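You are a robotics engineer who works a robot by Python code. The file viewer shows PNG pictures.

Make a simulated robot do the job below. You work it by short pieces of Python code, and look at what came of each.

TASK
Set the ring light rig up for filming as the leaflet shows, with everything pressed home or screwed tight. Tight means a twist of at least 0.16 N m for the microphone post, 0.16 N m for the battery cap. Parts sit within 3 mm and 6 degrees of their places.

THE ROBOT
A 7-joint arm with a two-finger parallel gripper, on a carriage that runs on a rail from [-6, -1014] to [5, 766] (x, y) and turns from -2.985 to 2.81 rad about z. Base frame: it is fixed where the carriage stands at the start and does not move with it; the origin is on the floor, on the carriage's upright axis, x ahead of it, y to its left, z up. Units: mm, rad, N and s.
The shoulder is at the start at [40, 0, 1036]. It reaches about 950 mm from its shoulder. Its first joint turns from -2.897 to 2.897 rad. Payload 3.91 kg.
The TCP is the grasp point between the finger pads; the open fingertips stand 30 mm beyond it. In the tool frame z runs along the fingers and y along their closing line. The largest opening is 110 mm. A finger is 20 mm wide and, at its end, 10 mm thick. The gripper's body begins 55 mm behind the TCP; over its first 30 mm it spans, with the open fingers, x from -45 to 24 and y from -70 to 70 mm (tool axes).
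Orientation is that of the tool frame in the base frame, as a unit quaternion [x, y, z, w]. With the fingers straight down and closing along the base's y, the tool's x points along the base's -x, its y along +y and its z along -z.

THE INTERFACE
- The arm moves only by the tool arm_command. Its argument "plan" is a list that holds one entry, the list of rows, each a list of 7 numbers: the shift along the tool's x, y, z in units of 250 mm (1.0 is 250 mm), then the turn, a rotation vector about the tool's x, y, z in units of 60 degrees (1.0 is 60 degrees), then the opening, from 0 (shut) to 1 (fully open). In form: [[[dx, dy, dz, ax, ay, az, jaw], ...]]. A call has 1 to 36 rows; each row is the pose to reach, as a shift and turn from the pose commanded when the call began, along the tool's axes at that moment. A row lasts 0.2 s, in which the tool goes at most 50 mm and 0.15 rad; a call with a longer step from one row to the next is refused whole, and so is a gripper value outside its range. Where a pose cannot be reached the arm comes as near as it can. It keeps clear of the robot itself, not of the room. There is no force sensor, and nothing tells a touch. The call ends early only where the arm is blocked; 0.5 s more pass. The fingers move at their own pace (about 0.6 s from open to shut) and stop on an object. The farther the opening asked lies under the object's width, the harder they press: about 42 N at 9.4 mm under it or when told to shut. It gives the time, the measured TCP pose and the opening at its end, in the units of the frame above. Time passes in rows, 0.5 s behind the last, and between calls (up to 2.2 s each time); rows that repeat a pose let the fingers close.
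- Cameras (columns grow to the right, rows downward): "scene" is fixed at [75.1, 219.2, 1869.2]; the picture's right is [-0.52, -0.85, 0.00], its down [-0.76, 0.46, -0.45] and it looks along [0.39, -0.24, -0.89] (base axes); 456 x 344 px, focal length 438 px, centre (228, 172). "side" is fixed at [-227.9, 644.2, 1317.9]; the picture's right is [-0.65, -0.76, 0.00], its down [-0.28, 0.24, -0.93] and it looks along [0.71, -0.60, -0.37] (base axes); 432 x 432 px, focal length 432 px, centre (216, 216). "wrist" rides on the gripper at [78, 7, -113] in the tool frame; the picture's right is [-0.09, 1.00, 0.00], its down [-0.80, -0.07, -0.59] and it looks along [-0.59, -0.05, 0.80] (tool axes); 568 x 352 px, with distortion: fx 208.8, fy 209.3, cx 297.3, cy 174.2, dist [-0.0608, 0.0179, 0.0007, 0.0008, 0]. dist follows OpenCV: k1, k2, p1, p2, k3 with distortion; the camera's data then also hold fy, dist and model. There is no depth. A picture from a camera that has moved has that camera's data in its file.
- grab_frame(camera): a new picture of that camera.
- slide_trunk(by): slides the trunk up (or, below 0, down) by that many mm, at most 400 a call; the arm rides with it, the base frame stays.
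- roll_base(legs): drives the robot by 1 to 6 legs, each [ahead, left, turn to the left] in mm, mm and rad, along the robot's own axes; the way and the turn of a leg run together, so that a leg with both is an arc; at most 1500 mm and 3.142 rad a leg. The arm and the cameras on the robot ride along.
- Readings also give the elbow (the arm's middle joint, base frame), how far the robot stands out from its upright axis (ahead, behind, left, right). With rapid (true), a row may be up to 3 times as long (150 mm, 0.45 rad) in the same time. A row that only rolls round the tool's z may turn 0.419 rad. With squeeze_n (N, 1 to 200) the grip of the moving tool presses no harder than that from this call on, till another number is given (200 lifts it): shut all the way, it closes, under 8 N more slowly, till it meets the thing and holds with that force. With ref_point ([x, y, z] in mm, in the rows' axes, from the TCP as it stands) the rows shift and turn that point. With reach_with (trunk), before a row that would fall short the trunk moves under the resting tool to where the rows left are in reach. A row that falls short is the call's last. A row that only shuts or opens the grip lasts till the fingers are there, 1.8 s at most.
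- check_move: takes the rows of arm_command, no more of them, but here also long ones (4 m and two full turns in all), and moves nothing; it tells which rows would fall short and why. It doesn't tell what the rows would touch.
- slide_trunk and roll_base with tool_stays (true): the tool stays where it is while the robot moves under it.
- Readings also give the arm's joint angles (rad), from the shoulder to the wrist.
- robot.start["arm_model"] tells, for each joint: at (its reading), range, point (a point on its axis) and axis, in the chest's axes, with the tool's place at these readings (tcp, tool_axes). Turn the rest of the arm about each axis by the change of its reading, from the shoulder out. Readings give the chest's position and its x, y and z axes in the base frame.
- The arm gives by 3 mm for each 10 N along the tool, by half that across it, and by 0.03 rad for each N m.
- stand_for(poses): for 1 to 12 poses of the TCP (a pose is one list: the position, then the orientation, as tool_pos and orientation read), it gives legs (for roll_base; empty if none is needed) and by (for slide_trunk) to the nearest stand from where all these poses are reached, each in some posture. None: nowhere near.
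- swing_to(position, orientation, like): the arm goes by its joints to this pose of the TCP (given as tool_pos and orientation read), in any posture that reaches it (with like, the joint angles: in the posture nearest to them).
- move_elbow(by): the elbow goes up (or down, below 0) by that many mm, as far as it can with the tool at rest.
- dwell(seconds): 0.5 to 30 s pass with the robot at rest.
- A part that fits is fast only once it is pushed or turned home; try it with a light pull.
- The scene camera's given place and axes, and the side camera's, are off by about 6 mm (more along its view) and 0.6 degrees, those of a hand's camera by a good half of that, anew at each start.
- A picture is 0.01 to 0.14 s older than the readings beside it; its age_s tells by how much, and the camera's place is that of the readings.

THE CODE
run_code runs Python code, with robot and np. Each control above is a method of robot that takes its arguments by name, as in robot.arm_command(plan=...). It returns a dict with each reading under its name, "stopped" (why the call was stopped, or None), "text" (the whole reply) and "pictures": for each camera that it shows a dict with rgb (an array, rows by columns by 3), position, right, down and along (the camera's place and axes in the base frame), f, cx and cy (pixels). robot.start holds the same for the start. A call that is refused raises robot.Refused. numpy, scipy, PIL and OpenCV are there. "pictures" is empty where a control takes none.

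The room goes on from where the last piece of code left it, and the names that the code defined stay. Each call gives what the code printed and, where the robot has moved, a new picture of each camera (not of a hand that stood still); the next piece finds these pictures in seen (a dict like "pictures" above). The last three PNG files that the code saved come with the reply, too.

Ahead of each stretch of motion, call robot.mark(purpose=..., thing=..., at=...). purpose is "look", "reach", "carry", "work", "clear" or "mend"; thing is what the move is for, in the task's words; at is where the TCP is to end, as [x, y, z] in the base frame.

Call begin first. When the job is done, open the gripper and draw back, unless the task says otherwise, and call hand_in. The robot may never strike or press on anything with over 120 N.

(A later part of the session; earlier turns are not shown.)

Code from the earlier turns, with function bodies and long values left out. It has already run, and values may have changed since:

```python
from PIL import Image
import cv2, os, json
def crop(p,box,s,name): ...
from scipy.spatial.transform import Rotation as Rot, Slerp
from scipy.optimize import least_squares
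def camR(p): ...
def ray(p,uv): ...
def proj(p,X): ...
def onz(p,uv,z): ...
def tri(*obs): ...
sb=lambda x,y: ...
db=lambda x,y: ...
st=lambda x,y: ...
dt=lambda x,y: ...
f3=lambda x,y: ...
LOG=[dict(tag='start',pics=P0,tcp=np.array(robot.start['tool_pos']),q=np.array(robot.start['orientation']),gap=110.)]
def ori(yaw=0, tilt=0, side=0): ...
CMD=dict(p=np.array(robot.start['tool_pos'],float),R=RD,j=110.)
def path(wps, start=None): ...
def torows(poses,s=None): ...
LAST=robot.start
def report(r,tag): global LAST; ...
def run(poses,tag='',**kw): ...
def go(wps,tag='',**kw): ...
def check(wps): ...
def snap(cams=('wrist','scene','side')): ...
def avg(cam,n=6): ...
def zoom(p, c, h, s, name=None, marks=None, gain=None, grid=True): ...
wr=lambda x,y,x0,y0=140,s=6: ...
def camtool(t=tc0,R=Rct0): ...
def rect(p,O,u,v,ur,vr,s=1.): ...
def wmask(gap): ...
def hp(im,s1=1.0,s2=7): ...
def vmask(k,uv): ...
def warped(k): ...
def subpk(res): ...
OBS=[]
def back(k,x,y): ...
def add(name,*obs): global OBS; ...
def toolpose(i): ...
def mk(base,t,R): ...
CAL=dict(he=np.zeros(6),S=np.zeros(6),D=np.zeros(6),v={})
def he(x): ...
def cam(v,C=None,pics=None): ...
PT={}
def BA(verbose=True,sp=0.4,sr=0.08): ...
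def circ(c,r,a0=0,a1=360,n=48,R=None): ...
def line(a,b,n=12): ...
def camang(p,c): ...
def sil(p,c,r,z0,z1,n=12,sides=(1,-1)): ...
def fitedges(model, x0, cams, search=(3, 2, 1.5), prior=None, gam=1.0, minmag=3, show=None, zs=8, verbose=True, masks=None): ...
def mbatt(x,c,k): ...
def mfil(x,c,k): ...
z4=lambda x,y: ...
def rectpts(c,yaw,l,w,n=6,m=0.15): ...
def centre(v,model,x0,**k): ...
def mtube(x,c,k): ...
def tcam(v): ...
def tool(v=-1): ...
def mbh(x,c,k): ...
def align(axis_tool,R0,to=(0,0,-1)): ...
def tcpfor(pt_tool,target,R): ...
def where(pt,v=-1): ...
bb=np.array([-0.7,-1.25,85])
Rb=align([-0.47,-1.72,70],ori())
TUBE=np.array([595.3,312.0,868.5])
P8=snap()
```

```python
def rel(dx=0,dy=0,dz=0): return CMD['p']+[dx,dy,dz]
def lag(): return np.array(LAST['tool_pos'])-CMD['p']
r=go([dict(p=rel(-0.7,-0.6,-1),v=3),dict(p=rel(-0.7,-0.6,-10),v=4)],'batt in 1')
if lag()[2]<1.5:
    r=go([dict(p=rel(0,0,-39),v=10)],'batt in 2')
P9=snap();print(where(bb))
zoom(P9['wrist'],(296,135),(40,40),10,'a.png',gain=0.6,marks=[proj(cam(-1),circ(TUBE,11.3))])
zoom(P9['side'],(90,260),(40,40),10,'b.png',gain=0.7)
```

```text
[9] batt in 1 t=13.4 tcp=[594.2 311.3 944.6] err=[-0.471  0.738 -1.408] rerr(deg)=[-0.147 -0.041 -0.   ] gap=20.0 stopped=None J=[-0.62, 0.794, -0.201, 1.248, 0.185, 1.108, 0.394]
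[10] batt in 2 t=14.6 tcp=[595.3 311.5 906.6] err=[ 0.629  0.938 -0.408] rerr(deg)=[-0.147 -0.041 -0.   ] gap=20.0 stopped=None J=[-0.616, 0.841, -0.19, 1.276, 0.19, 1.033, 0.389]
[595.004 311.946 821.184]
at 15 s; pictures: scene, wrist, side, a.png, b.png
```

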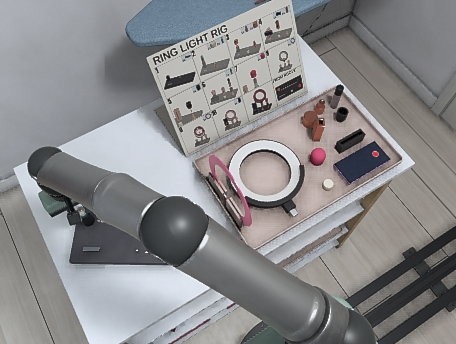

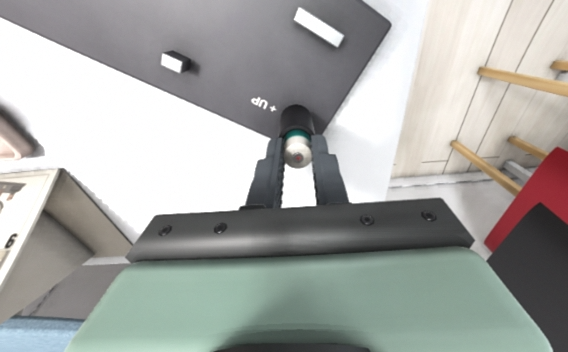

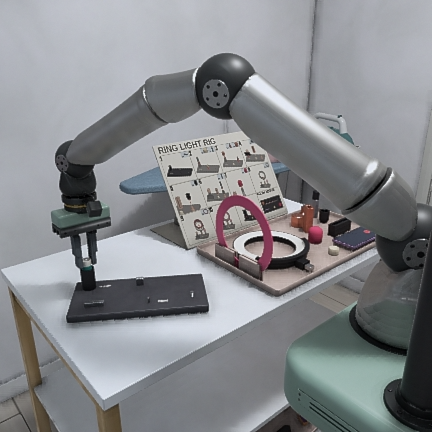

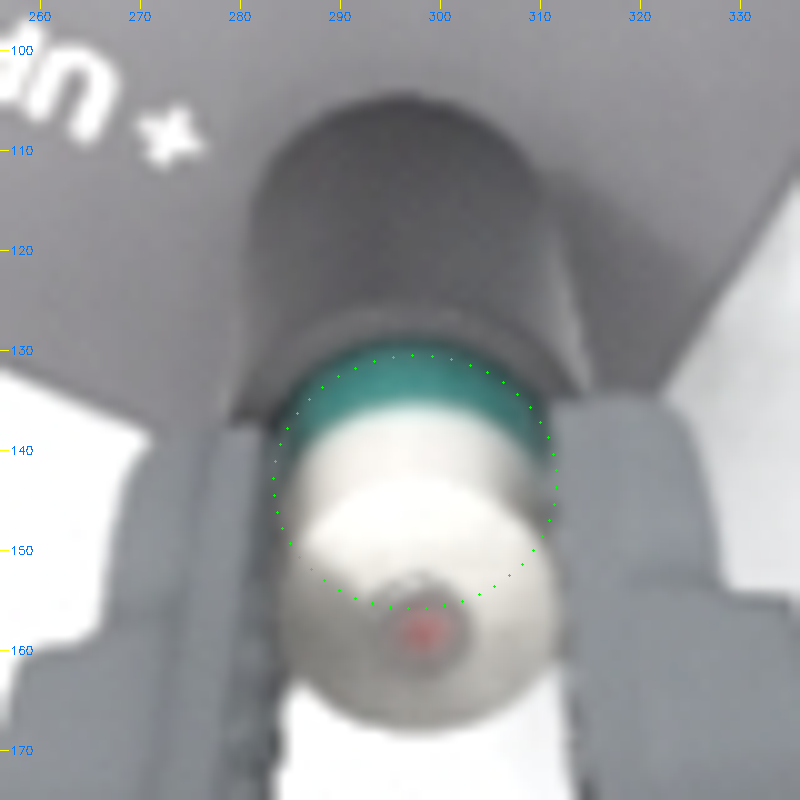

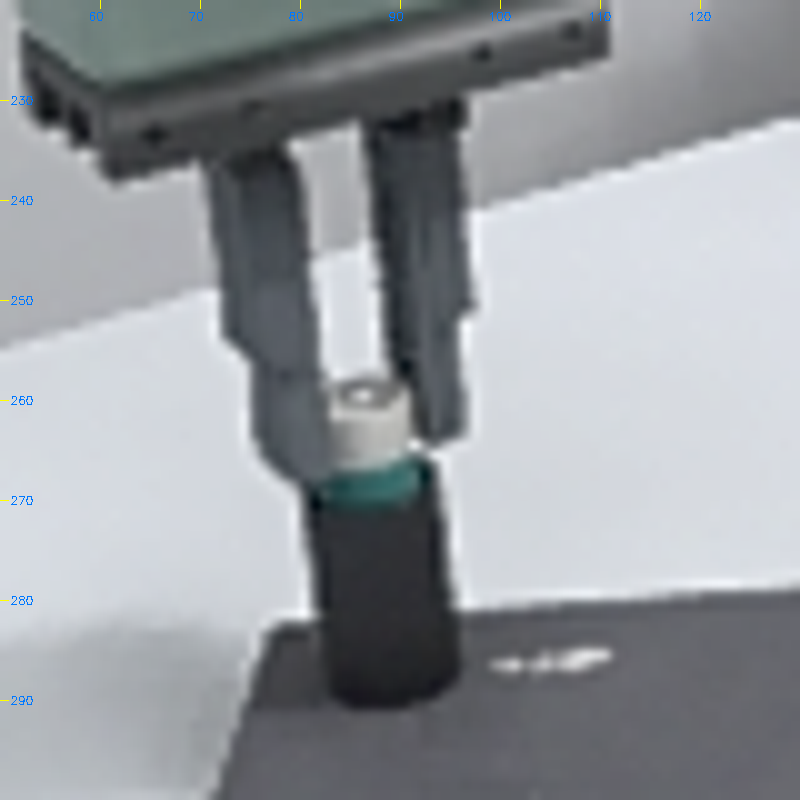

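```python
robot.mark(purpose='work',thing='battery',at=list(rel(0,0,-7)))
r=go([dict(p=rel(0,0,-7),v=3.5)],'batt press')
P10=snap();print(where(bb))
zoom(P10['wrist'],(296,135),(40,40),10,'a.png',gain=0.6,marks=[proj(cam(-1),circ(TUBE,11.3))])
```

```text
[11] batt press t=15.1 tcp=[596.2 311.4 905.8] err=[1.529 0.838 5.792] rerr(deg)=[-0.033 -0.041 -0.   ] gap=20.0 stopped=None J=[-0.613, 0.845, -0.188, 1.276, 0.192, 1.031, 0.387]
[595.565 312.133 820.221]
at 15 s; pictures: scene, wrist, side, a.png
```

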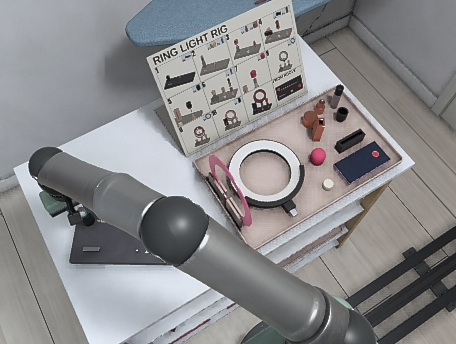

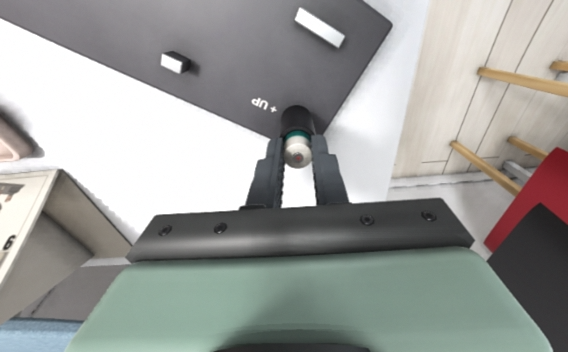

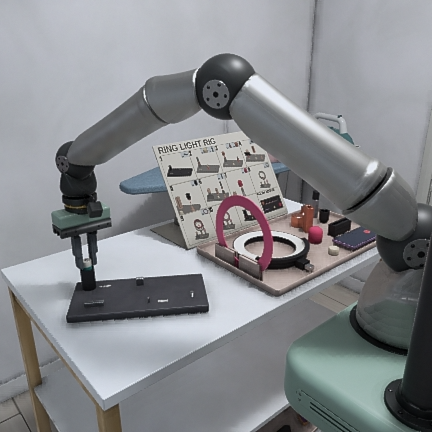

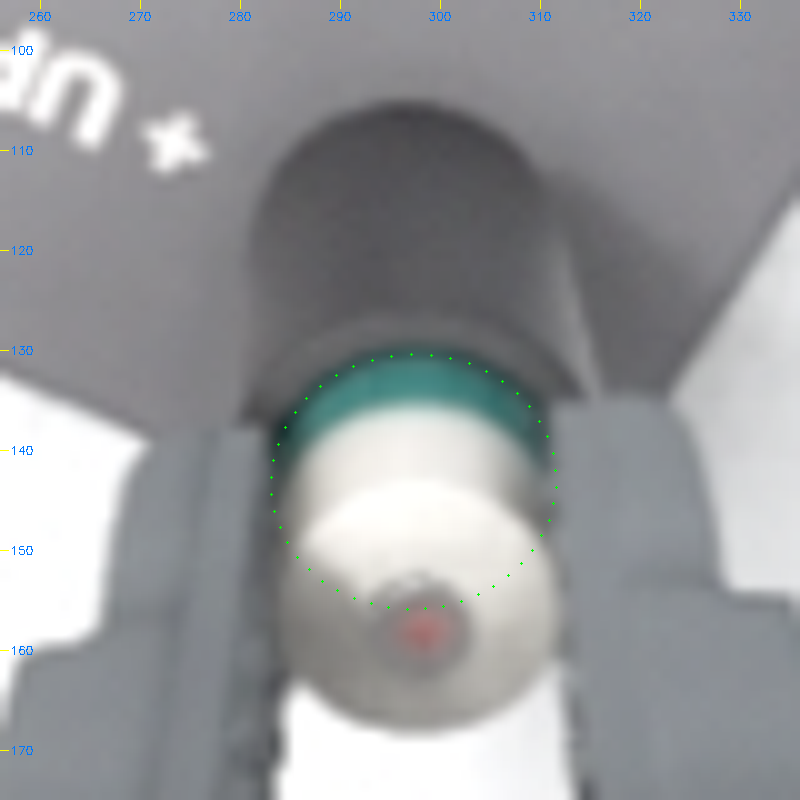

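```python
def shift(pa,pb,c,h=12):
    g=lambda p:cv2.GaussianBlur(cv2.cvtColor(p['rgb'],cv2.COLOR_RGB2GRAY).astype(np.float32),(0,0),0.8)
    a,b=g(pa),g(pb);x,y=int(c[0]),int(c[1]);hx,hy=(h,h) if np.isscalar(h) else h
    M=np.array([[1,0,x-hx],[0,1,y-hy]],np.float32)
    cc,M=cv2.findTransformECC(np.ascontiguousarray(a[y-hy:y+hy,x-hx:x+hx]),b,M,cv2.MOTION_TRANSLATION,(3,100,1e-6),None,1)
    return np.array([M[0,2]-(x-hx),M[1,2]-(y-hy),cc])
robot.mark(purpose='work',thing='battery',at=list(rel(0,0,9.5)))
r=go([dict(p=rel(0,0,9.5),v=5)],'batt pull')
P11=snap();print(where(bb))
print('plate vs hand',shift(P10['wrist'],P11['wrist'],(265,106)),shift(P10['wrist'],P11['wrist'],(175,62),16),'battery vs hand',shift(P10['wrist'],P11['wrist'],(298,156),10),'floor',shift(P10['wrist'],P11['wrist'],(460,146),14))
```

```text
[12] batt pull t=15.8 tcp=[595.4 311.6 909.4] err=[ 0.729  1.038 -0.108] rerr(deg)=[-0.033 -0.155 -0.002] gap=20.0 stopped=None J=[-0.614, 0.836, -0.188, 1.278, 0.19, 1.038, 0.389]
[595.635 312.034 824.64 ]
plate vs hand [ 0.532 -1.385  0.996] [ 2.453 -0.824  0.997] battery vs hand [-0.048 -0.018  1.   ] floor [-0.217 -0.438  0.996]
at 16 s; pictures: scene, wrist, side
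```

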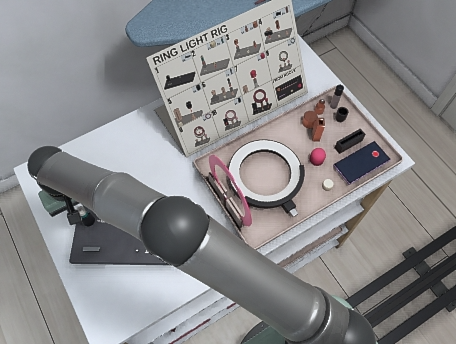

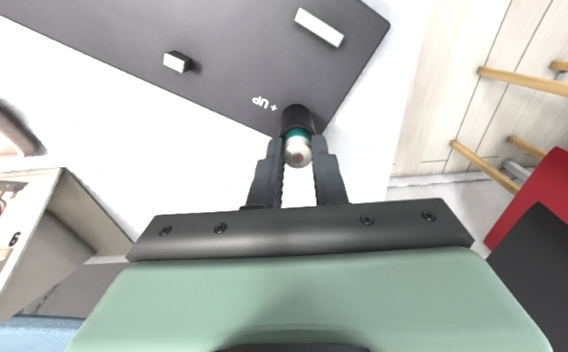

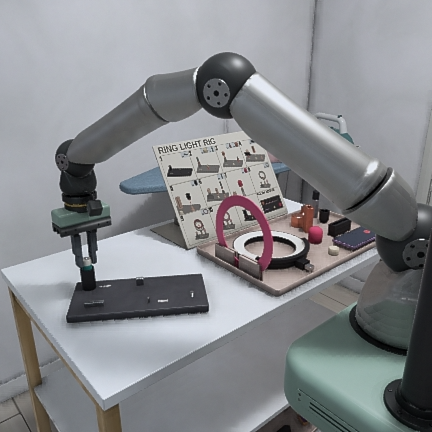

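```python
robot.mark(purpose='work',thing='battery',at=[595,311,905])
r=go([dict(p=rel(0,0,-14.5),v=4)],'batt press2')
P12=snap();print(where(bb))
print('plate vs hand',shift(P10['wrist'],P12['wrist'],(265,106)),shift(P10['wrist'],P12['wrist'],(175,62),16),'battery vs hand',shift(P10['wrist'],P12['wrist'],(298,156),10))
```

```text
[13] batt press2 t=16.8 tcp=[594.  311.9 904.2] err=[-0.671  1.338  9.192] rerr(deg)=[-0.033 -0.041 -0.   ] gap=20.0 stopped=None J=[-0.613, 0.846, -0.187, 1.276, 0.19, 1.031, 0.387]
[594.203 312.074 819.667]
plate vs hand [0.191 0.189 0.999] [0.305 0.135 0.998] battery vs hand [-0.007  0.089  0.999]
at 17 s; pictures: scene, wrist, side
```

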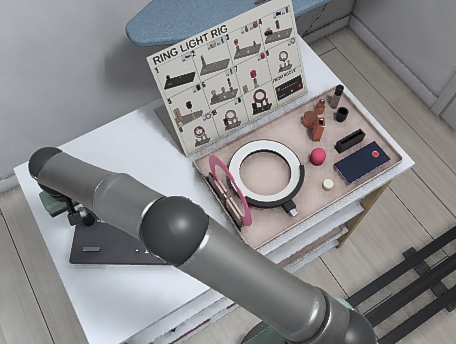

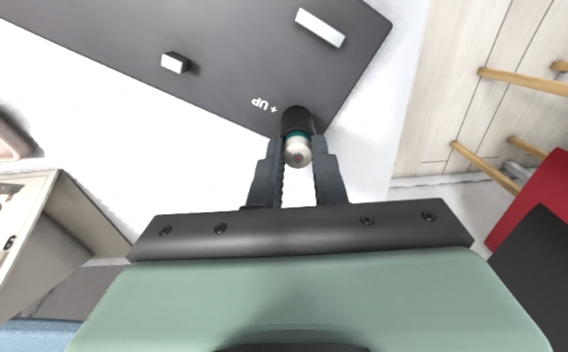

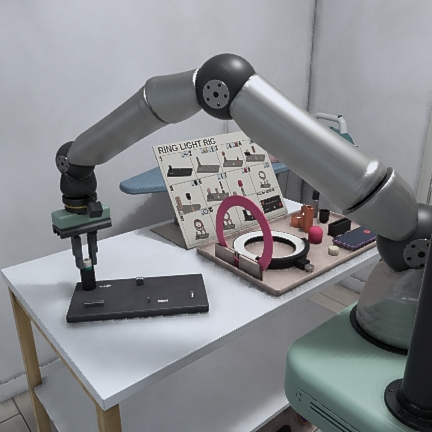

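```python
robot.mark(purpose='clear',thing='battery',at=[595,311,960])
ps=[(rel(0,0,9),CMD['R'],0),(rel(0,0,10),CMD['R'],46),(rel(0,0,10),CMD['R'],46)]
st0=dict(p=ps[-1][0],R=ps[-1][1],j=46)
ps+=path([dict(p=[595,311,960],R=ori(),v=30)],st0)
run(ps,'batt release')
robot.mark(purpose='reach',thing='knob',at=[357,-269,900])
r=go([dict(p=[560,240,1065],b=70),dict(p=[400,-130,1075],j=50,b=80),dict(p=[357,-269,970],b=35),dict(p=[357,-269,900],v=25)],'knob hover')
P13=snap()
zoom(P13['wrist'],(284,110),(180,110),4,'a.png',gain=1.3)
```

```text
[14] batt release t=18.4 tcp=[593.6 311.5 959.6] err=[-1.4  0.5 -0.4] rerr(deg)=[0.115 0.    0.115] gap=45.9 stopped=None J=[-0.628, 0.78, -0.204, 1.232, 0.157, 1.141, 0.415]
[15] knob hover t=22.7 tcp=[ 360.1 -266.6  901.1] err=[3.1 2.4 1.1] rerr(deg)=[ 0.115  0.    -0.229] gap=50.2 stopped=None J=[0.211, 0.435, -0.571, 2.138, 0.379, 0.667, -1.037]
at 23 s; pictures: scene, wrist, side, a.png
```

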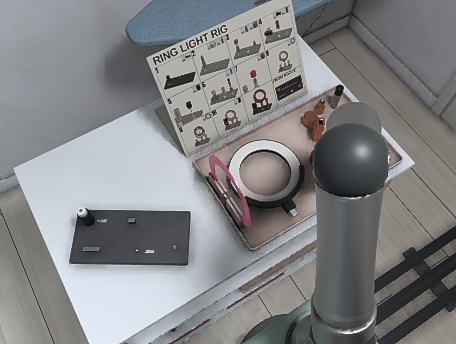

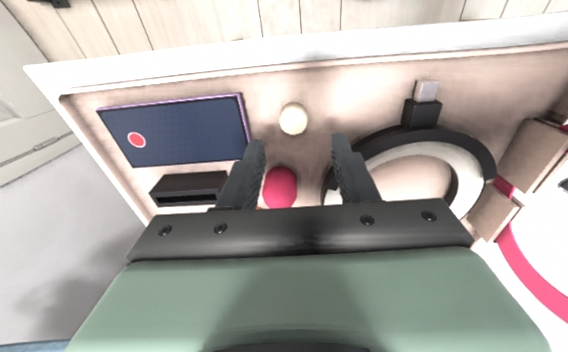

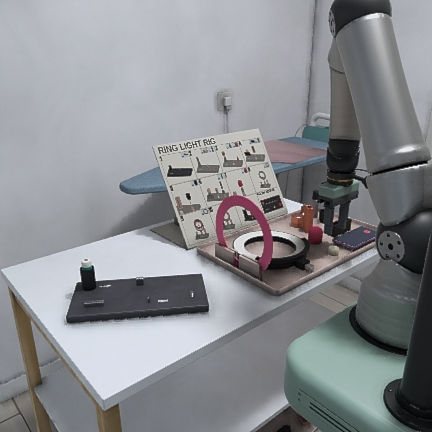

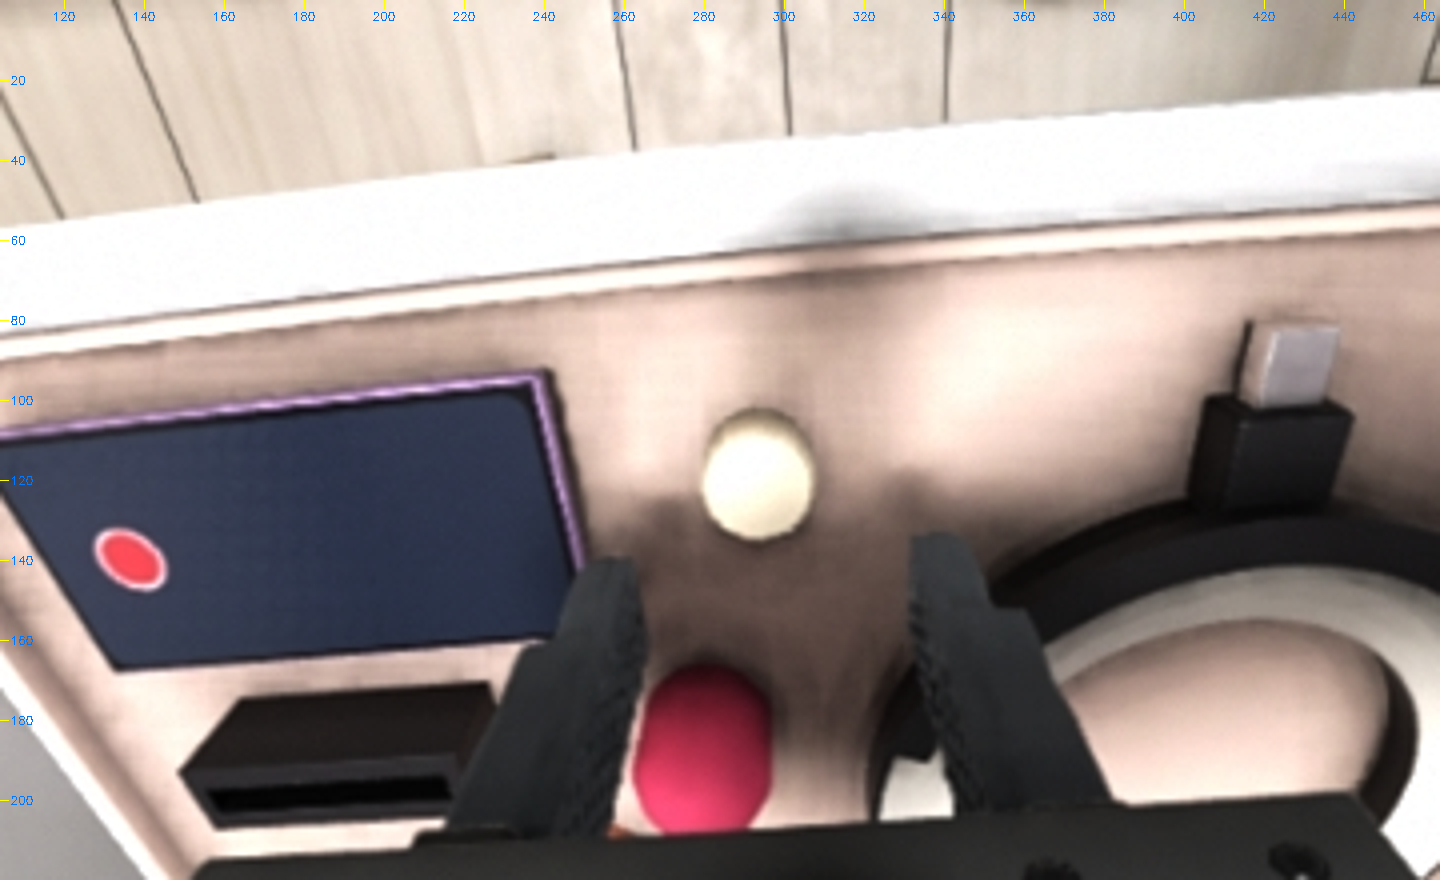

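```python
c=cam(15)
x=fitedges(lambda x,c,k:[circ([x[0],x[1],819.6],x[2],0,350,30)],[362.5,-437.7,7.5],[c],prior=[3,3,1],show='b.png')
add('reddot',(15,proj(c,[x[0],x[1],819.6]),.25))
x=fitedges(lambda x,c,k:[circ([x[0],x[1],819.6],x[2],0,350,30)],[362.5,-437.7,7.5],[cam(0)],prior=[3,3,1],search=(1.5,1))
add('reddot',(0,proj(cam(0),[x[0],x[1],819.6]),.25))
add('knob top',(15,z4(759,485),.4))
BA(False);print(CAL['he'],CAL['v'][15],PT['reddot'],PT['knob top'],tool(15)[0])
def mcyl(x,c,k):  # x,y,ztop,r,zbottom
    a=camang(c,[x[0],x[1],0])
    return [circ(x[:3],x[3],a+100,a+260,16),circ([x[0],x[1],x[4]],x[3],a-80,a+80,16)]
xk=fitedges(mcyl,[357,-269,822,13,804],[cam(15),cam('S'),cam('D')],prior=[3,3,3,2,0.7],show='a.png')
```

```text
fit [ 361.82  -436.892    9.158] sd [0.102 0.116 0.074] n [30] med px 0.11
fit [ 362.93  -437.917    9.593] sd [0.203 0.178 0.134] n [30] med px 0.09
[ 0.112  0.546  1.635  0.041  0.109 -0.166] [ 0.162 -0.009  0.123 -0.015 -0.009  0.018] [ 362.46  -437.76   818.902] [ 357.299 -270.391  821.484] [ 358.651 -266.917  901.119]
fit [ 357.806 -270.855  820.846   13.573  802.906] sd [0.143 0.125 0.415 0.128 0.353] n [29, 29, 32] med px 0.12
at 23 s; pictures: b.png, a.png
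```

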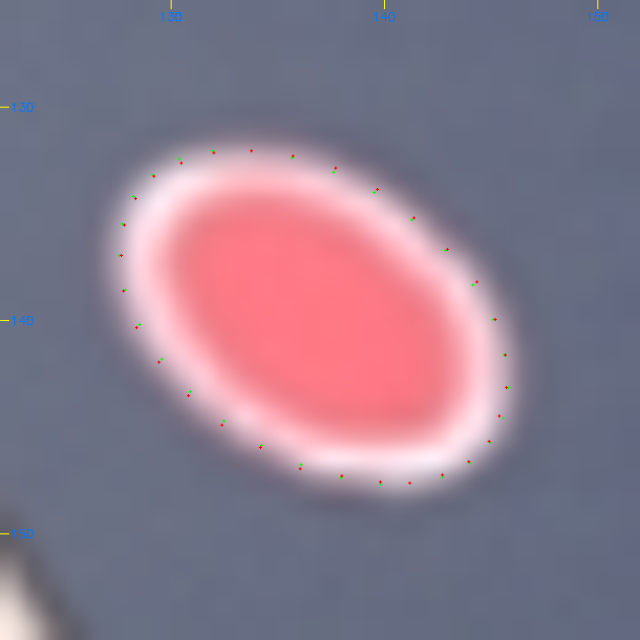

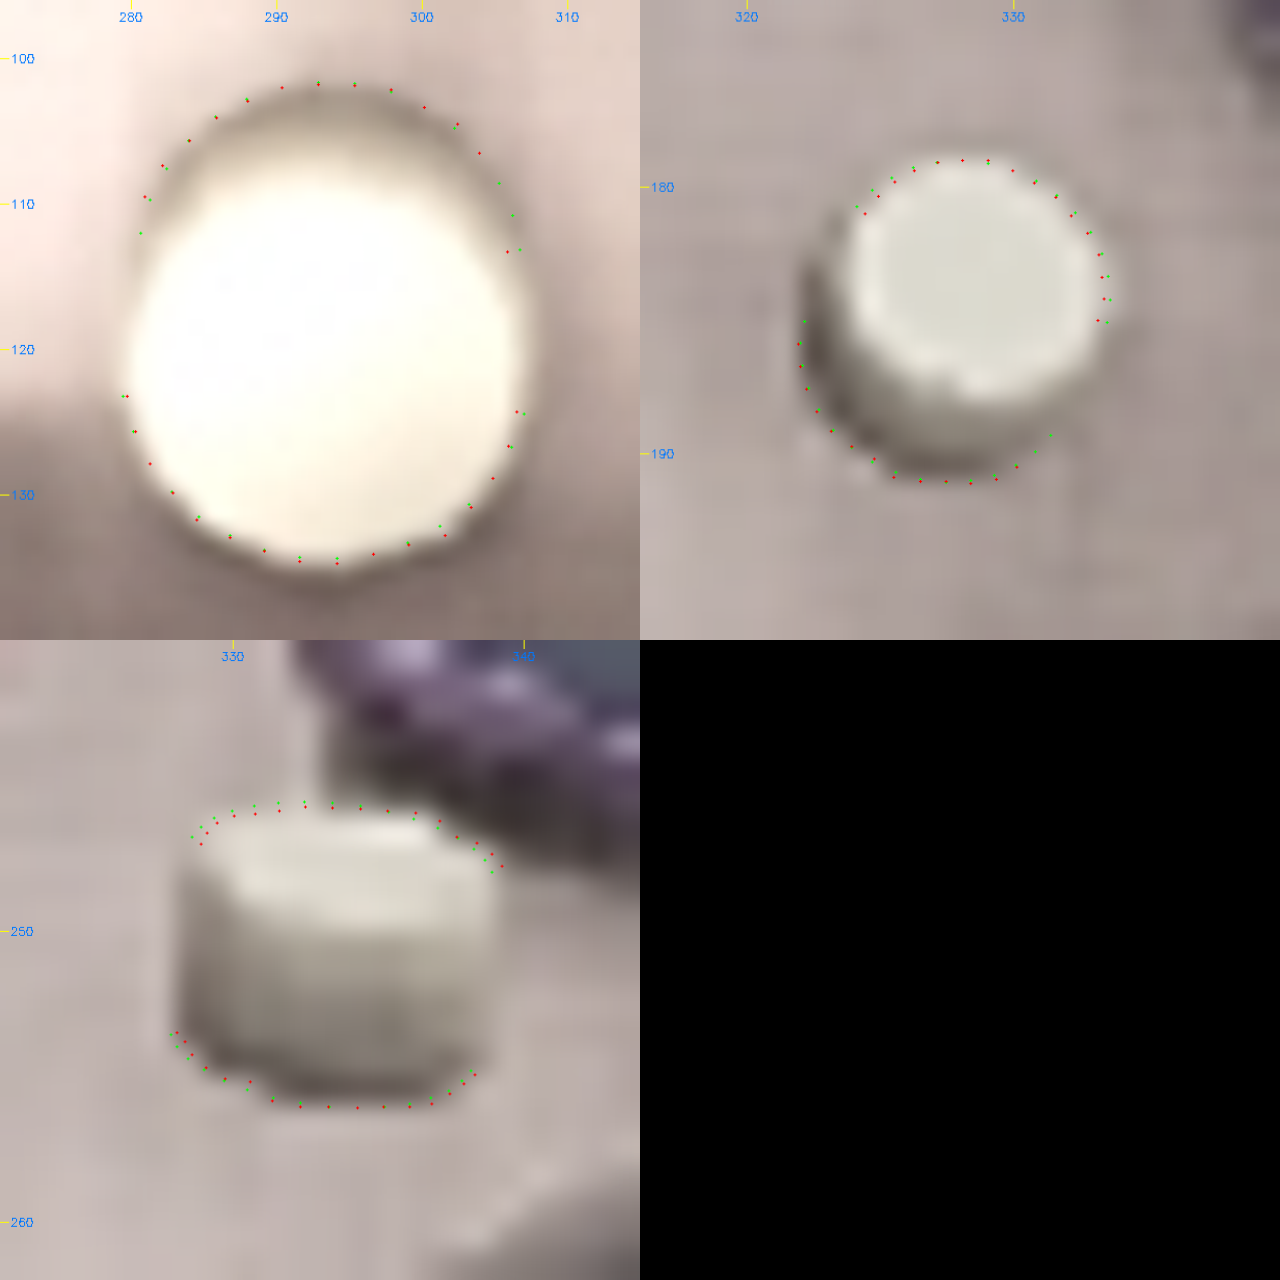

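```python
robot.mark(purpose='reach',thing='knob',at=[357.7,-270.8,838])
r=go([dict(p=[357,-271.8,865],j=42,v=25,b=10),dict(p=[357,-271.8,838],v=14)],'knob pre')
P=snap();print(tool()[0])
def inhand(model,x0,v=-1,**k):
    if v<0:v+=len(LOG)
    return fitedges(model,x0,[tcam(v)],**k)
x=fitedges(lambda x,c,k:mcyl([x[0],x[1],821,x[2],803],c,k),[357.7,-270.8,13.5],[cam(-1)],show='a.png');print('knob - tcp',x[:2]-tool()[0][:2])
```

```text
[16] knob pre t=24.0 tcp=[ 356.6 -268.4  838.1] err=[-0.4  3.4  0.1] rerr(deg)=[ 0.115  0.    -0.229] gap=42.4 stopped=None J=[0.318, 0.564, -0.454, 2.157, 0.494, 0.52, -1.141]
[ 356.668 -268.379  837.882]
fit [ 357.138 -270.185   13.543] sd [0.087 0.09  0.063] n [29] med px 0.18
knob - tcp [ 0.471 -1.807]
at 24 s; pictures: scene, wrist, side, a.png
```

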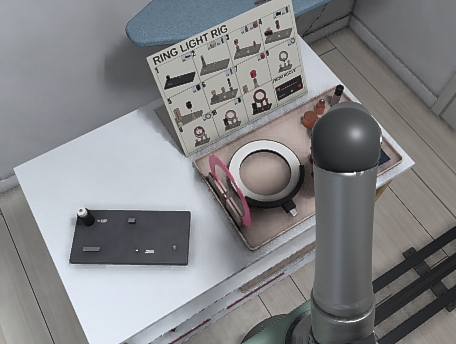

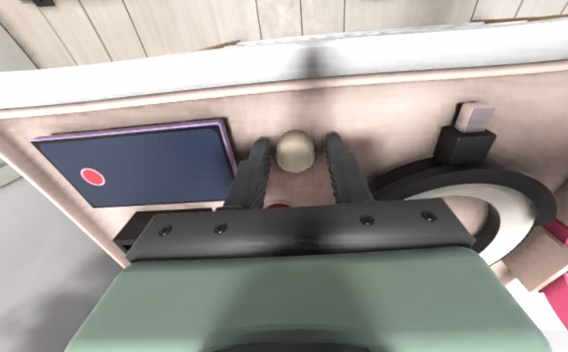

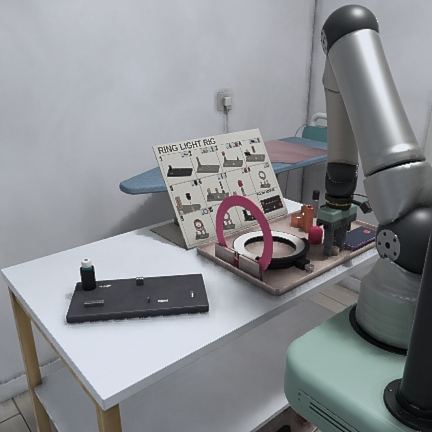

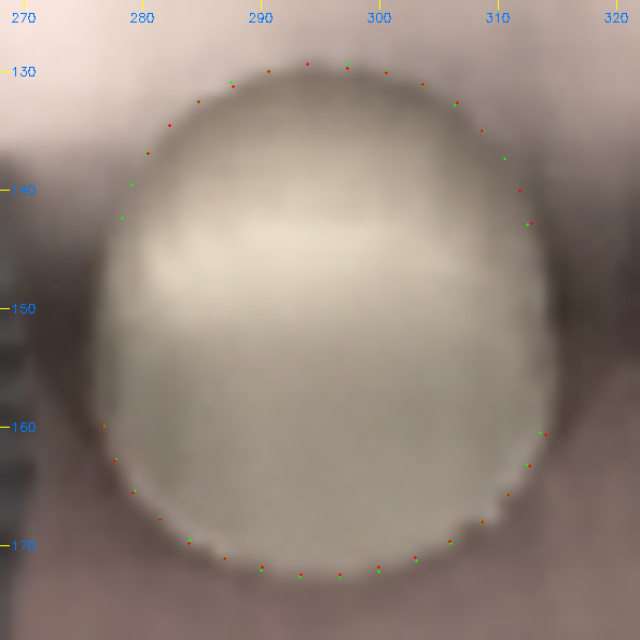

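```python
r=run([(CMD['p'],CMD['R'],0)],'knob grip')
P=snap()
robot.mark(purpose='carry',thing='knob',at=[458.5,242.3,855])
r=go([dict(p=[357,-271,940],v=35,b=45),dict(p=[380,-140,1070],b=70),dict(p=[420,90,1070],b=70),dict(p=[445,195,915],v=40)],'knob way')
P=snap()
zoom(P['wrist'],(314,110),(180,110),4,'a.png',gain=0.7)
```

```text
[17] knob grip t=24.9 tcp=[ 356.6 -268.4  838.1] err=[-0.4  3.4  0.1] rerr(deg)=[ 0.115  0.    -0.229] gap=27.0 stopped=None J=[0.318, 0.564, -0.454, 2.157, 0.494, 0.52, -1.141]
[18] knob way t=28.8 tcp=[443.2 193.5 913.7] err=[-1.8 -1.5 -1.3] rerr(deg)=[ 0.115 -0.115 -0.229] gap=27.0 stopped=None J=[-0.607, 0.419, -0.19, 2.026, 0.119, 0.705, 0.346]
at 29 s; pictures: scene, wrist, side, a.png
```

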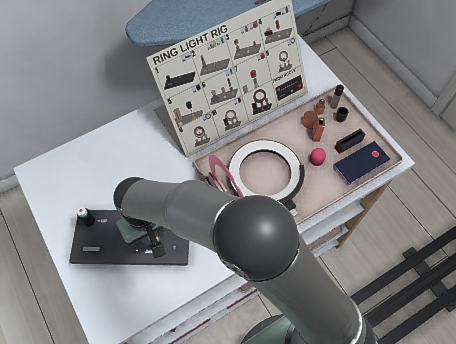

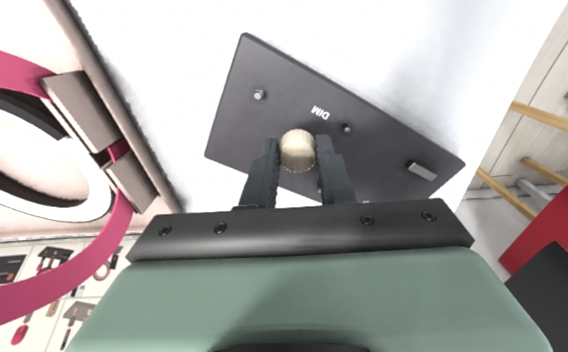

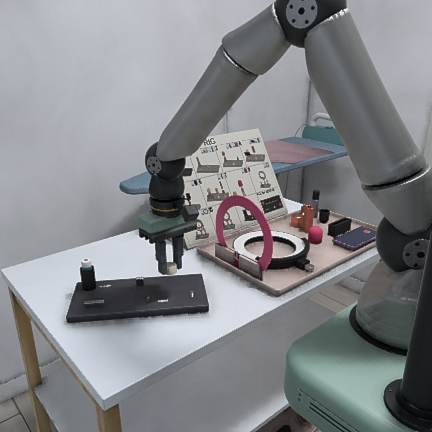

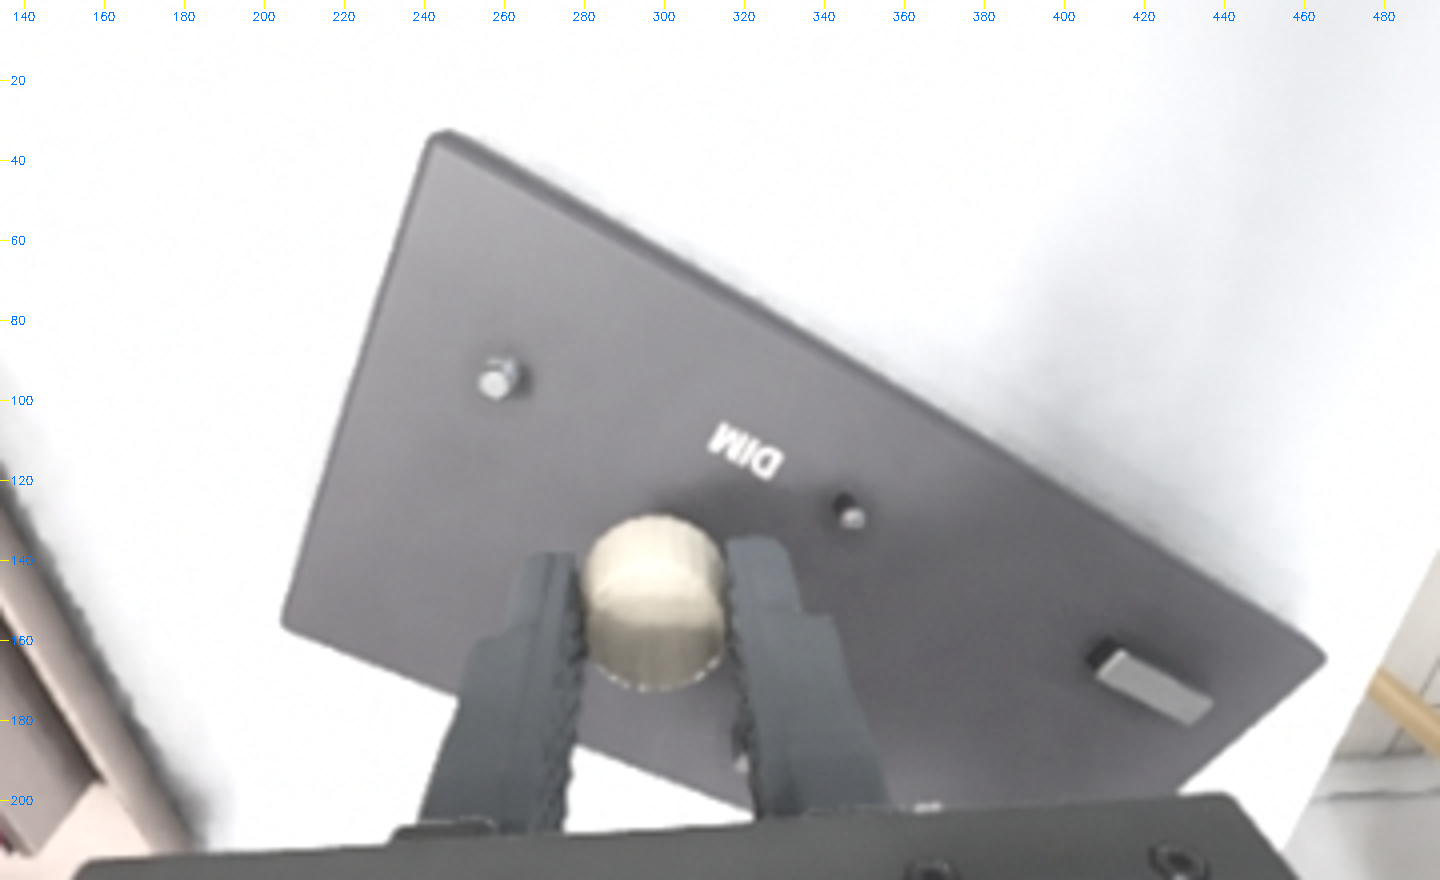

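```python
c=cam(18)
def feat_rect(v,nm,l,w,show=None,yaw=-31.6):
    z=PT[nm][2];c=cam(v)
    x=fitedges(lambda x,c,k:rectpts([x[0],x[1],z],x[2],x[3],x[4]),[*PT[nm][:2],yaw,l,w],[c],prior=[2,2,1,0.7,0.7],search=(3,2,1.5),verbose=False,show=show)
    add(nm,(v,proj(c,[x[0],x[1],z]),.25));return x
for v in(8,10,18): 
    print(v,feat_rect(v,'rail',39.4,9.4), feat_rect(v,'tab',15.3,9.4) if v<18 else '')
a=zoom(c,(346,127),12,24,gain=0.7);b=zoom(c,(259,94),12,24,gain=0.7)
Image.fromarray(np.hstack([a,b])).save('a.png')
a=zoom(cam('D'),(148,300),10,24,gain=0.7);b=zoom(cam('D'),(192,294),10,24,gain=0.7)
Image.fromarray(np.hstack([a,b])).save('b.png')
xk=inhand(lambda x,c,k:[circ([x[0],x[1],35],x[2],-70,70,16),circ([x[0],x[1],17],x[2],115,245,16)],[-0.4,0,13.5],show='c.png')
```

```text
8 [520.193 335.851 -32.022  39.334   9.223] [532.154 218.501 -31.754  15.254   9.532]
10 [519.652 335.828 -32.062  39.412   9.108] [531.568 218.369 -31.688  15.187   9.427]
18 [521.026 335.194 -32.016  40.832  10.094] 
fit [-0.682  0.116 13.674] sd [0.082 0.1   0.065] n [31] med px 0.1
at 29 s; pictures: a.png, b.png, c.png
```

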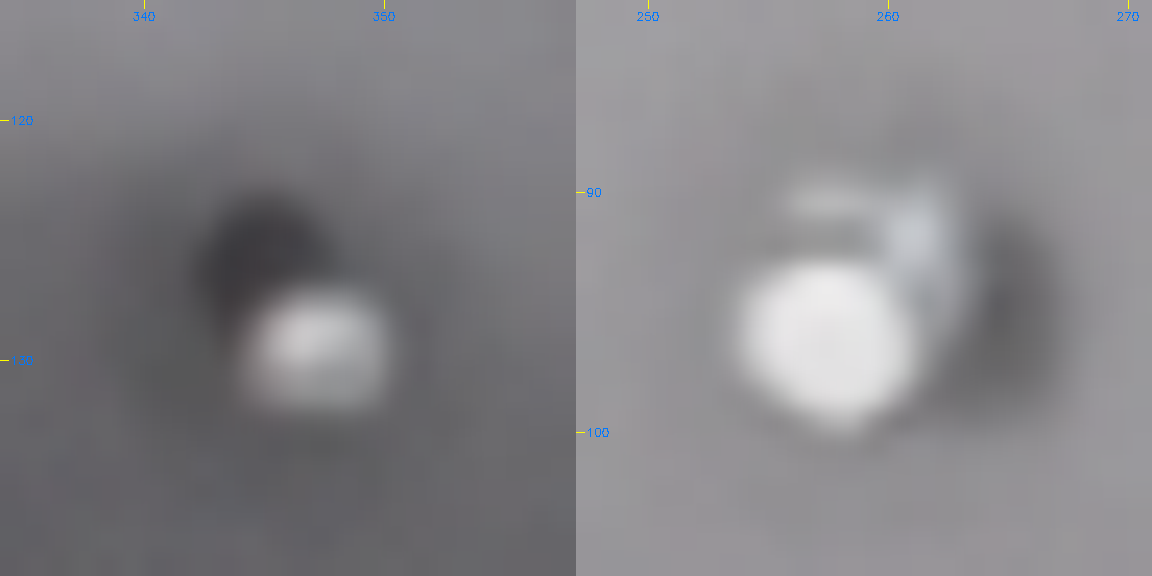

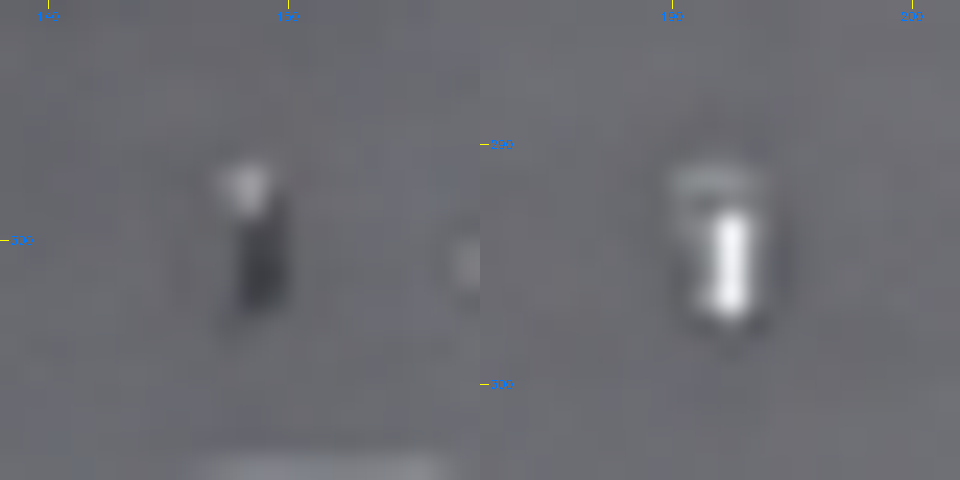

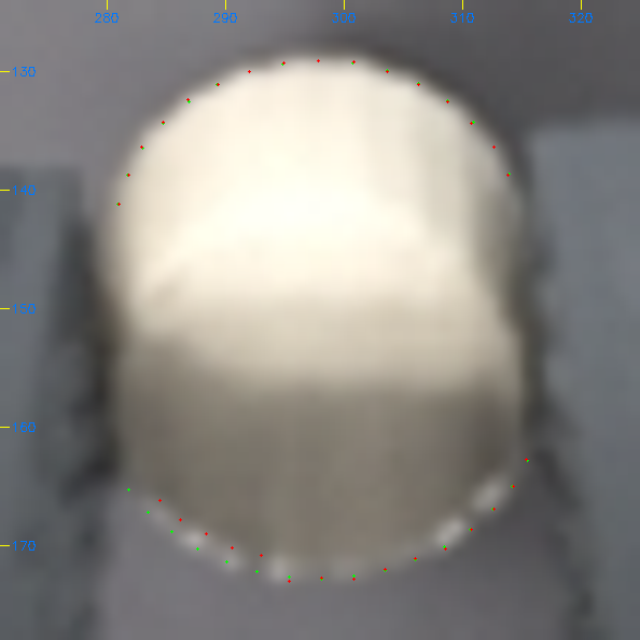

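```python
add('pin',(18,(347.1,129.6),.3),('D',(148.3,297.7),.4)); add('stud',(18,(257.5,96.1),.25),('D',(191.8,291.5),.4))
BA(False);print(CAL['he'],CAL['v'][18],{k:PT[k] for k in('pin','stud','tab','rail','+')})
print('pin base',onz(cam(18),(345.0,126.0),819.5), onz(cam(18),(345.0,126.0),818))
kb=np.array([-0.6,0.1,35])
PIN=PT['pin'].copy()
robot.mark(purpose='carry',thing='knob',at=list(tcpfor(kb,[*PIN[:2],820],ori())))
p=tcpfor(kb,PIN+[0,0,12],ori())
r=go([dict(p=p+[0,0,14],v=25,b=10),dict(p=p,v=8)],'pin hover')
P=snap();print(where(kb))
zoom(P['wrist'],(300,140),(130,75),5,'a.png',gain=0.7,marks=[proj(cam(-1),np.array([PT[k] for k in('pin','stud','tab','rail')]))])
```

```text
[ 0.118  0.44   1.577  0.032  0.114 -0.226] [-0.193  0.396  0.04   0.019  0.013  0.062] {'pin': array([458.229, 242.453, 829.208]), 'stud': array([417.202, 158.931, 830.135]), 'tab': array([532.165, 218.522, 836.015]), 'rail': array([520.024, 335.716, 828.791]), '+': array([581.535, 290.932, 820.19 ])}
pin base [458.519 242.165 819.5  ] [459.2   242.475 818.   ]
[19] pin hover t=29.9 tcp=[456.  242.1 876.2] err=[-1.629 -0.253 -0.008] rerr(deg)=[ 0.115  0.    -0.229] gap=27.0 stopped=None J=[-0.656, 0.552, -0.161, 1.929, 0.138, 0.67, 0.414]
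[456.575 242.37  841.69 ]
at 30 s; pictures: scene, wrist, side, a.png
```

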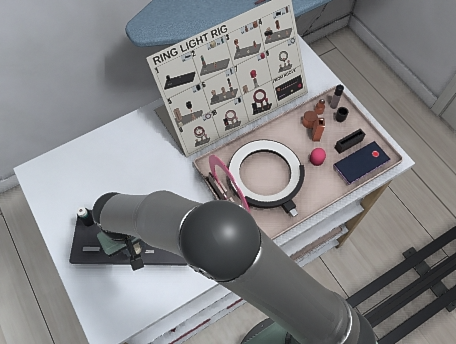

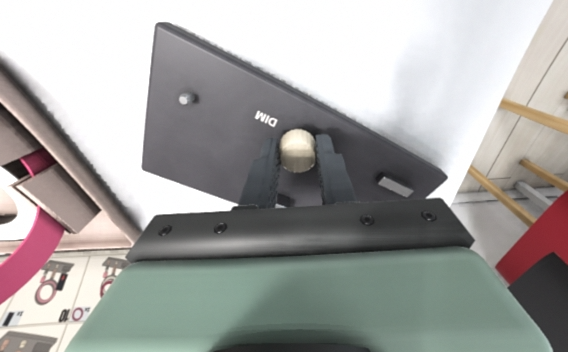

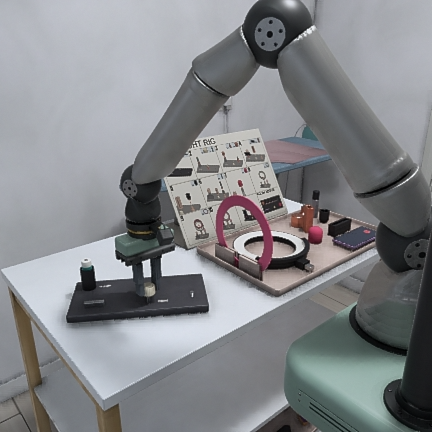

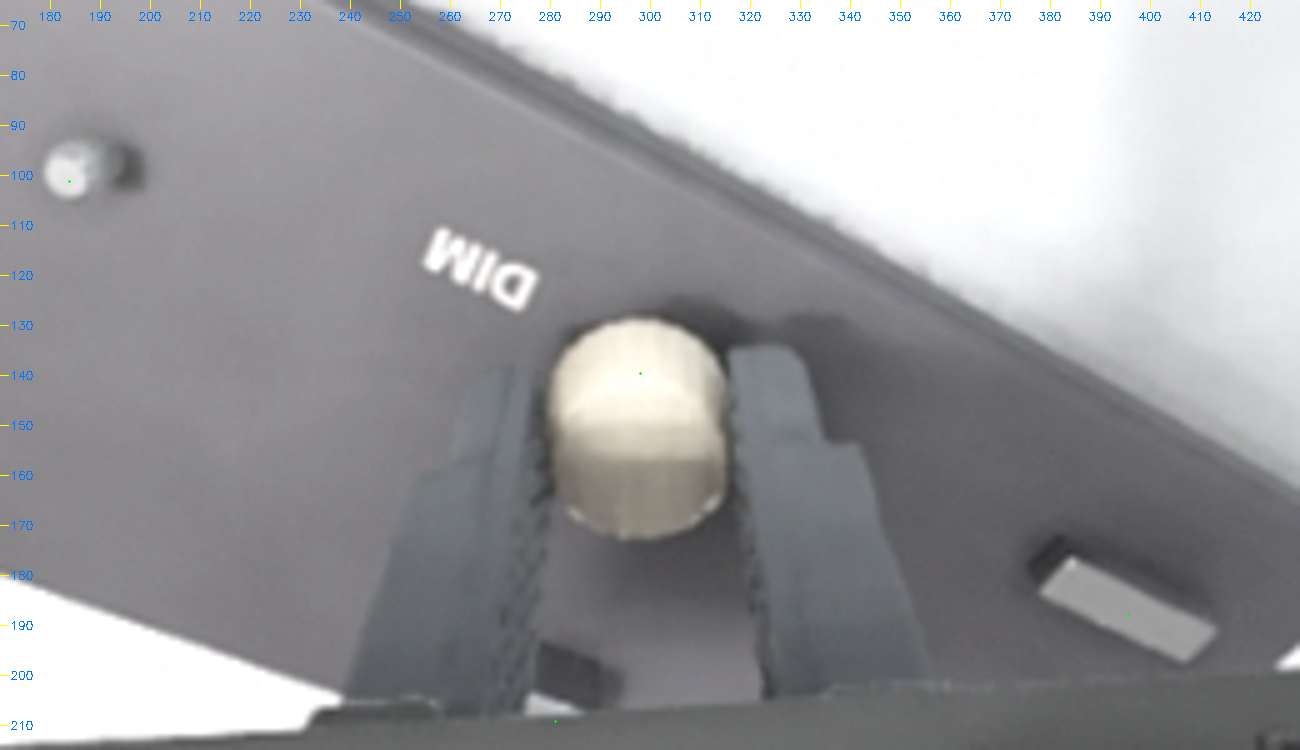

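```python
EX=np.array([1.,0,0]);EY=np.array([0,1.,0])
def gray(im): return cv2.cvtColor(im,cv2.COLOR_RGB2GRAY).astype(np.float32)
def track(nm,ref,v,h=12,sg=0.2,sr=4,store=True):
    if v<0:v+=len(LOG)
    uvr=[o[2] for o in OBS if o[0]==nm and o[1]==ref][0];X=onz(cam(ref),uvr,PT[nm][2]);s=3
    hx,hy=(h,h) if np.isscalar(h) else h
    a=gray(rect(cam(ref),X,EX,EY,(-hx,hx),(-hy,hy),s)[0]);b=gray(rect(cam(v),X,EX,EY,(-hx-sr,hx+sr),(-hy-sr,hy+sr),s)[0])
    f=lambda g:cv2.GaussianBlur(g,(0,0),1.5)
    m=subpk(cv2.matchTemplate(f(b),f(a),cv2.TM_CCOEFF_NORMED))
    if m is None or m[2]<0.8: print('track fail',nm,v,m);return None
    d=np.array([m[0]/s-sr,-(m[1]/s-sr),0]);add(nm,(v,proj(cam(v),X+d),sg));return d[:2],round(float(m[2]),2)
def feat_circ(v,nm,r,show=None):
    z=PT[nm][2];c=cam(v)
    x=fitedges(lambda x,c,k:[circ([x[0],x[1],z],x[2],0,345,24)],[*PT[nm][:2],r],[c],prior=[2,2,0.3],search=(2.5,1.5,1.2),verbose=False,show=show)
    add(nm,(v,proj(c,[x[0],x[1],z]),.25));return x
def localize(v=-1,sp=0.6,sr=0.1):
    if v<0:v+=len(LOG)
    ob=[o for o in OBS if o[1]==v and o[0] in PT];X=np.array([PT[o[0]] for o in ob]);uv=np.array([o[2] for o in ob]);sg=np.array([o[3] for o in ob])[:,None]
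    def res(d):
        C=dict(CAL,v={v:d});return np.r_[((np.atleast_2d(proj(cam(v,C),X))-uv)/sg).ravel(),d/[sp,sp,sp,sr,sr,sr]]
    s=least_squares(res,np.zeros(6),loss='soft_l1',f_scale=2);CAL['v'][v]=s.x;print('loc',v,s.x,'res',s.fun[:-6].round(1))
add('DIM',(18,(134+746/4,450/4),.2));PT['DIM']=onz(cam(18),(134+746/4,450/4),820)
print(track('DIM',18,19,(11,13)),feat_circ(19,'stud',3.7,'a.png'),feat_circ(18,'stud',3.7),feat_rect(19,'rail',39.8,9.6,show='b.png'))
for v in(6,8,10,11,13): print(track('+',7,v,6))
BA(False);print(CAL['he'],CAL['v'][19],{k:PT[k] for k in('pin','stud','tab','rail','+','DIM')})
print('pin base',onz(cam(18),(345.0,126.0),PT['DIM'][2]),'knob',where(kb))
```

```text
(array([-0.714,  0.264]), 0.98) [416.549 158.631   3.021] [417.262 159.      2.985] [519.444 335.843 -32.275  40.458  10.115]
(array([ 0.129, -0.297]), 0.98)
(array([ 0.062, -0.142]), 0.99)
(array([-0.06 , -0.134]), 0.99)
(array([0.486, 0.431]), 0.99)
(array([-0.919,  0.594]), 0.99)
[ 0.028  0.322  1.527 -0.006  0.151 -0.24 ] [ 0.328  0.025 -0.036 -0.001 -0.009  0.001] {'pin': array([457.93 , 242.483, 829.187]), 'stud': array([416.745, 159.089, 830.78 ]), 'tab': array([532.102, 218.638, 835.759]), 'rail': array([519.915, 335.953, 828.583]), '+': array([581.884, 290.944, 818.56 ]), 'DIM': array([441.654, 216.903, 818.899])}
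pin base [458.449 242.303 818.899] knob [456.909 242.394 841.654]
at 30 s; pictures: a.png, b.png
```

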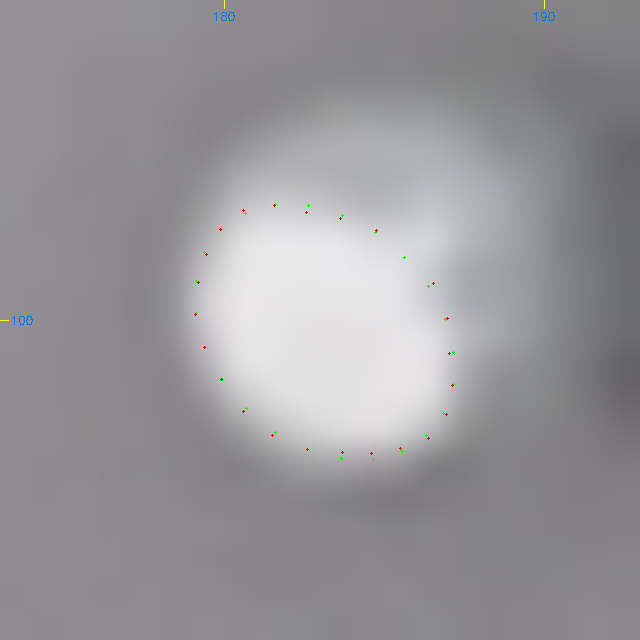

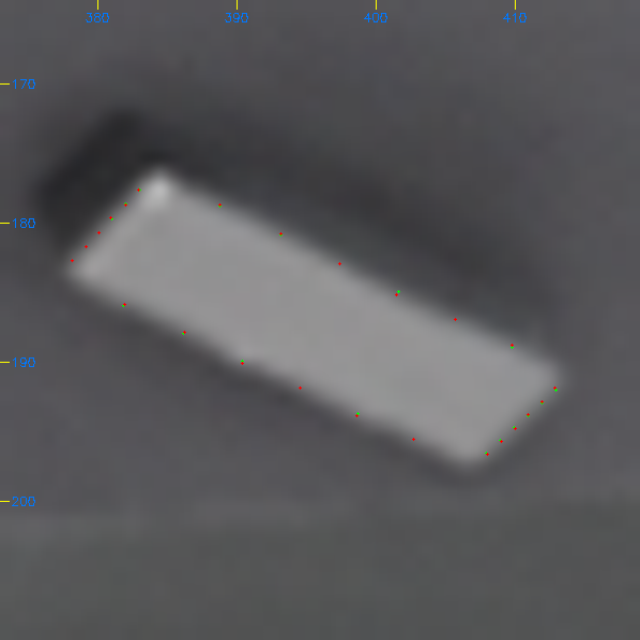

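```python
PIN=np.array([458.2,242.4,829.2])
r=go([dict(p=rel(1.3,0,-10),v=4)],'pin tip')
P=snap()
def loc_front(v=-1):
    if v<0:v+=len(LOG)
    track('DIM',19,v,(11,13))
    for f in(lambda:feat_circ(v,'stud',3.0),lambda:feat_rect(v,'rail',40,9.8)):
        try:f()
        except Exception as e:print(e)
    localize(v)
loc_front();print(where(kb))
```

```text
[20] pin tip t=31.0 tcp=[458.8 242.4 866.8] err=[-0.129  0.047  0.592] rerr(deg)=[ 0.115  0.    -0.229] gap=27.0 stopped=None J=[-0.648, 0.574, -0.155, 1.925, 0.143, 0.651, 0.407]
loc 20 [-0.624  0.087 -0.637 -0.005  0.018 -0.006] res [ 0.1 -0.3  0.1  0.1 -0.2 -0.2]
[459.465 242.313 831.162]
at 31 s; pictures: scene, wrist, side
```

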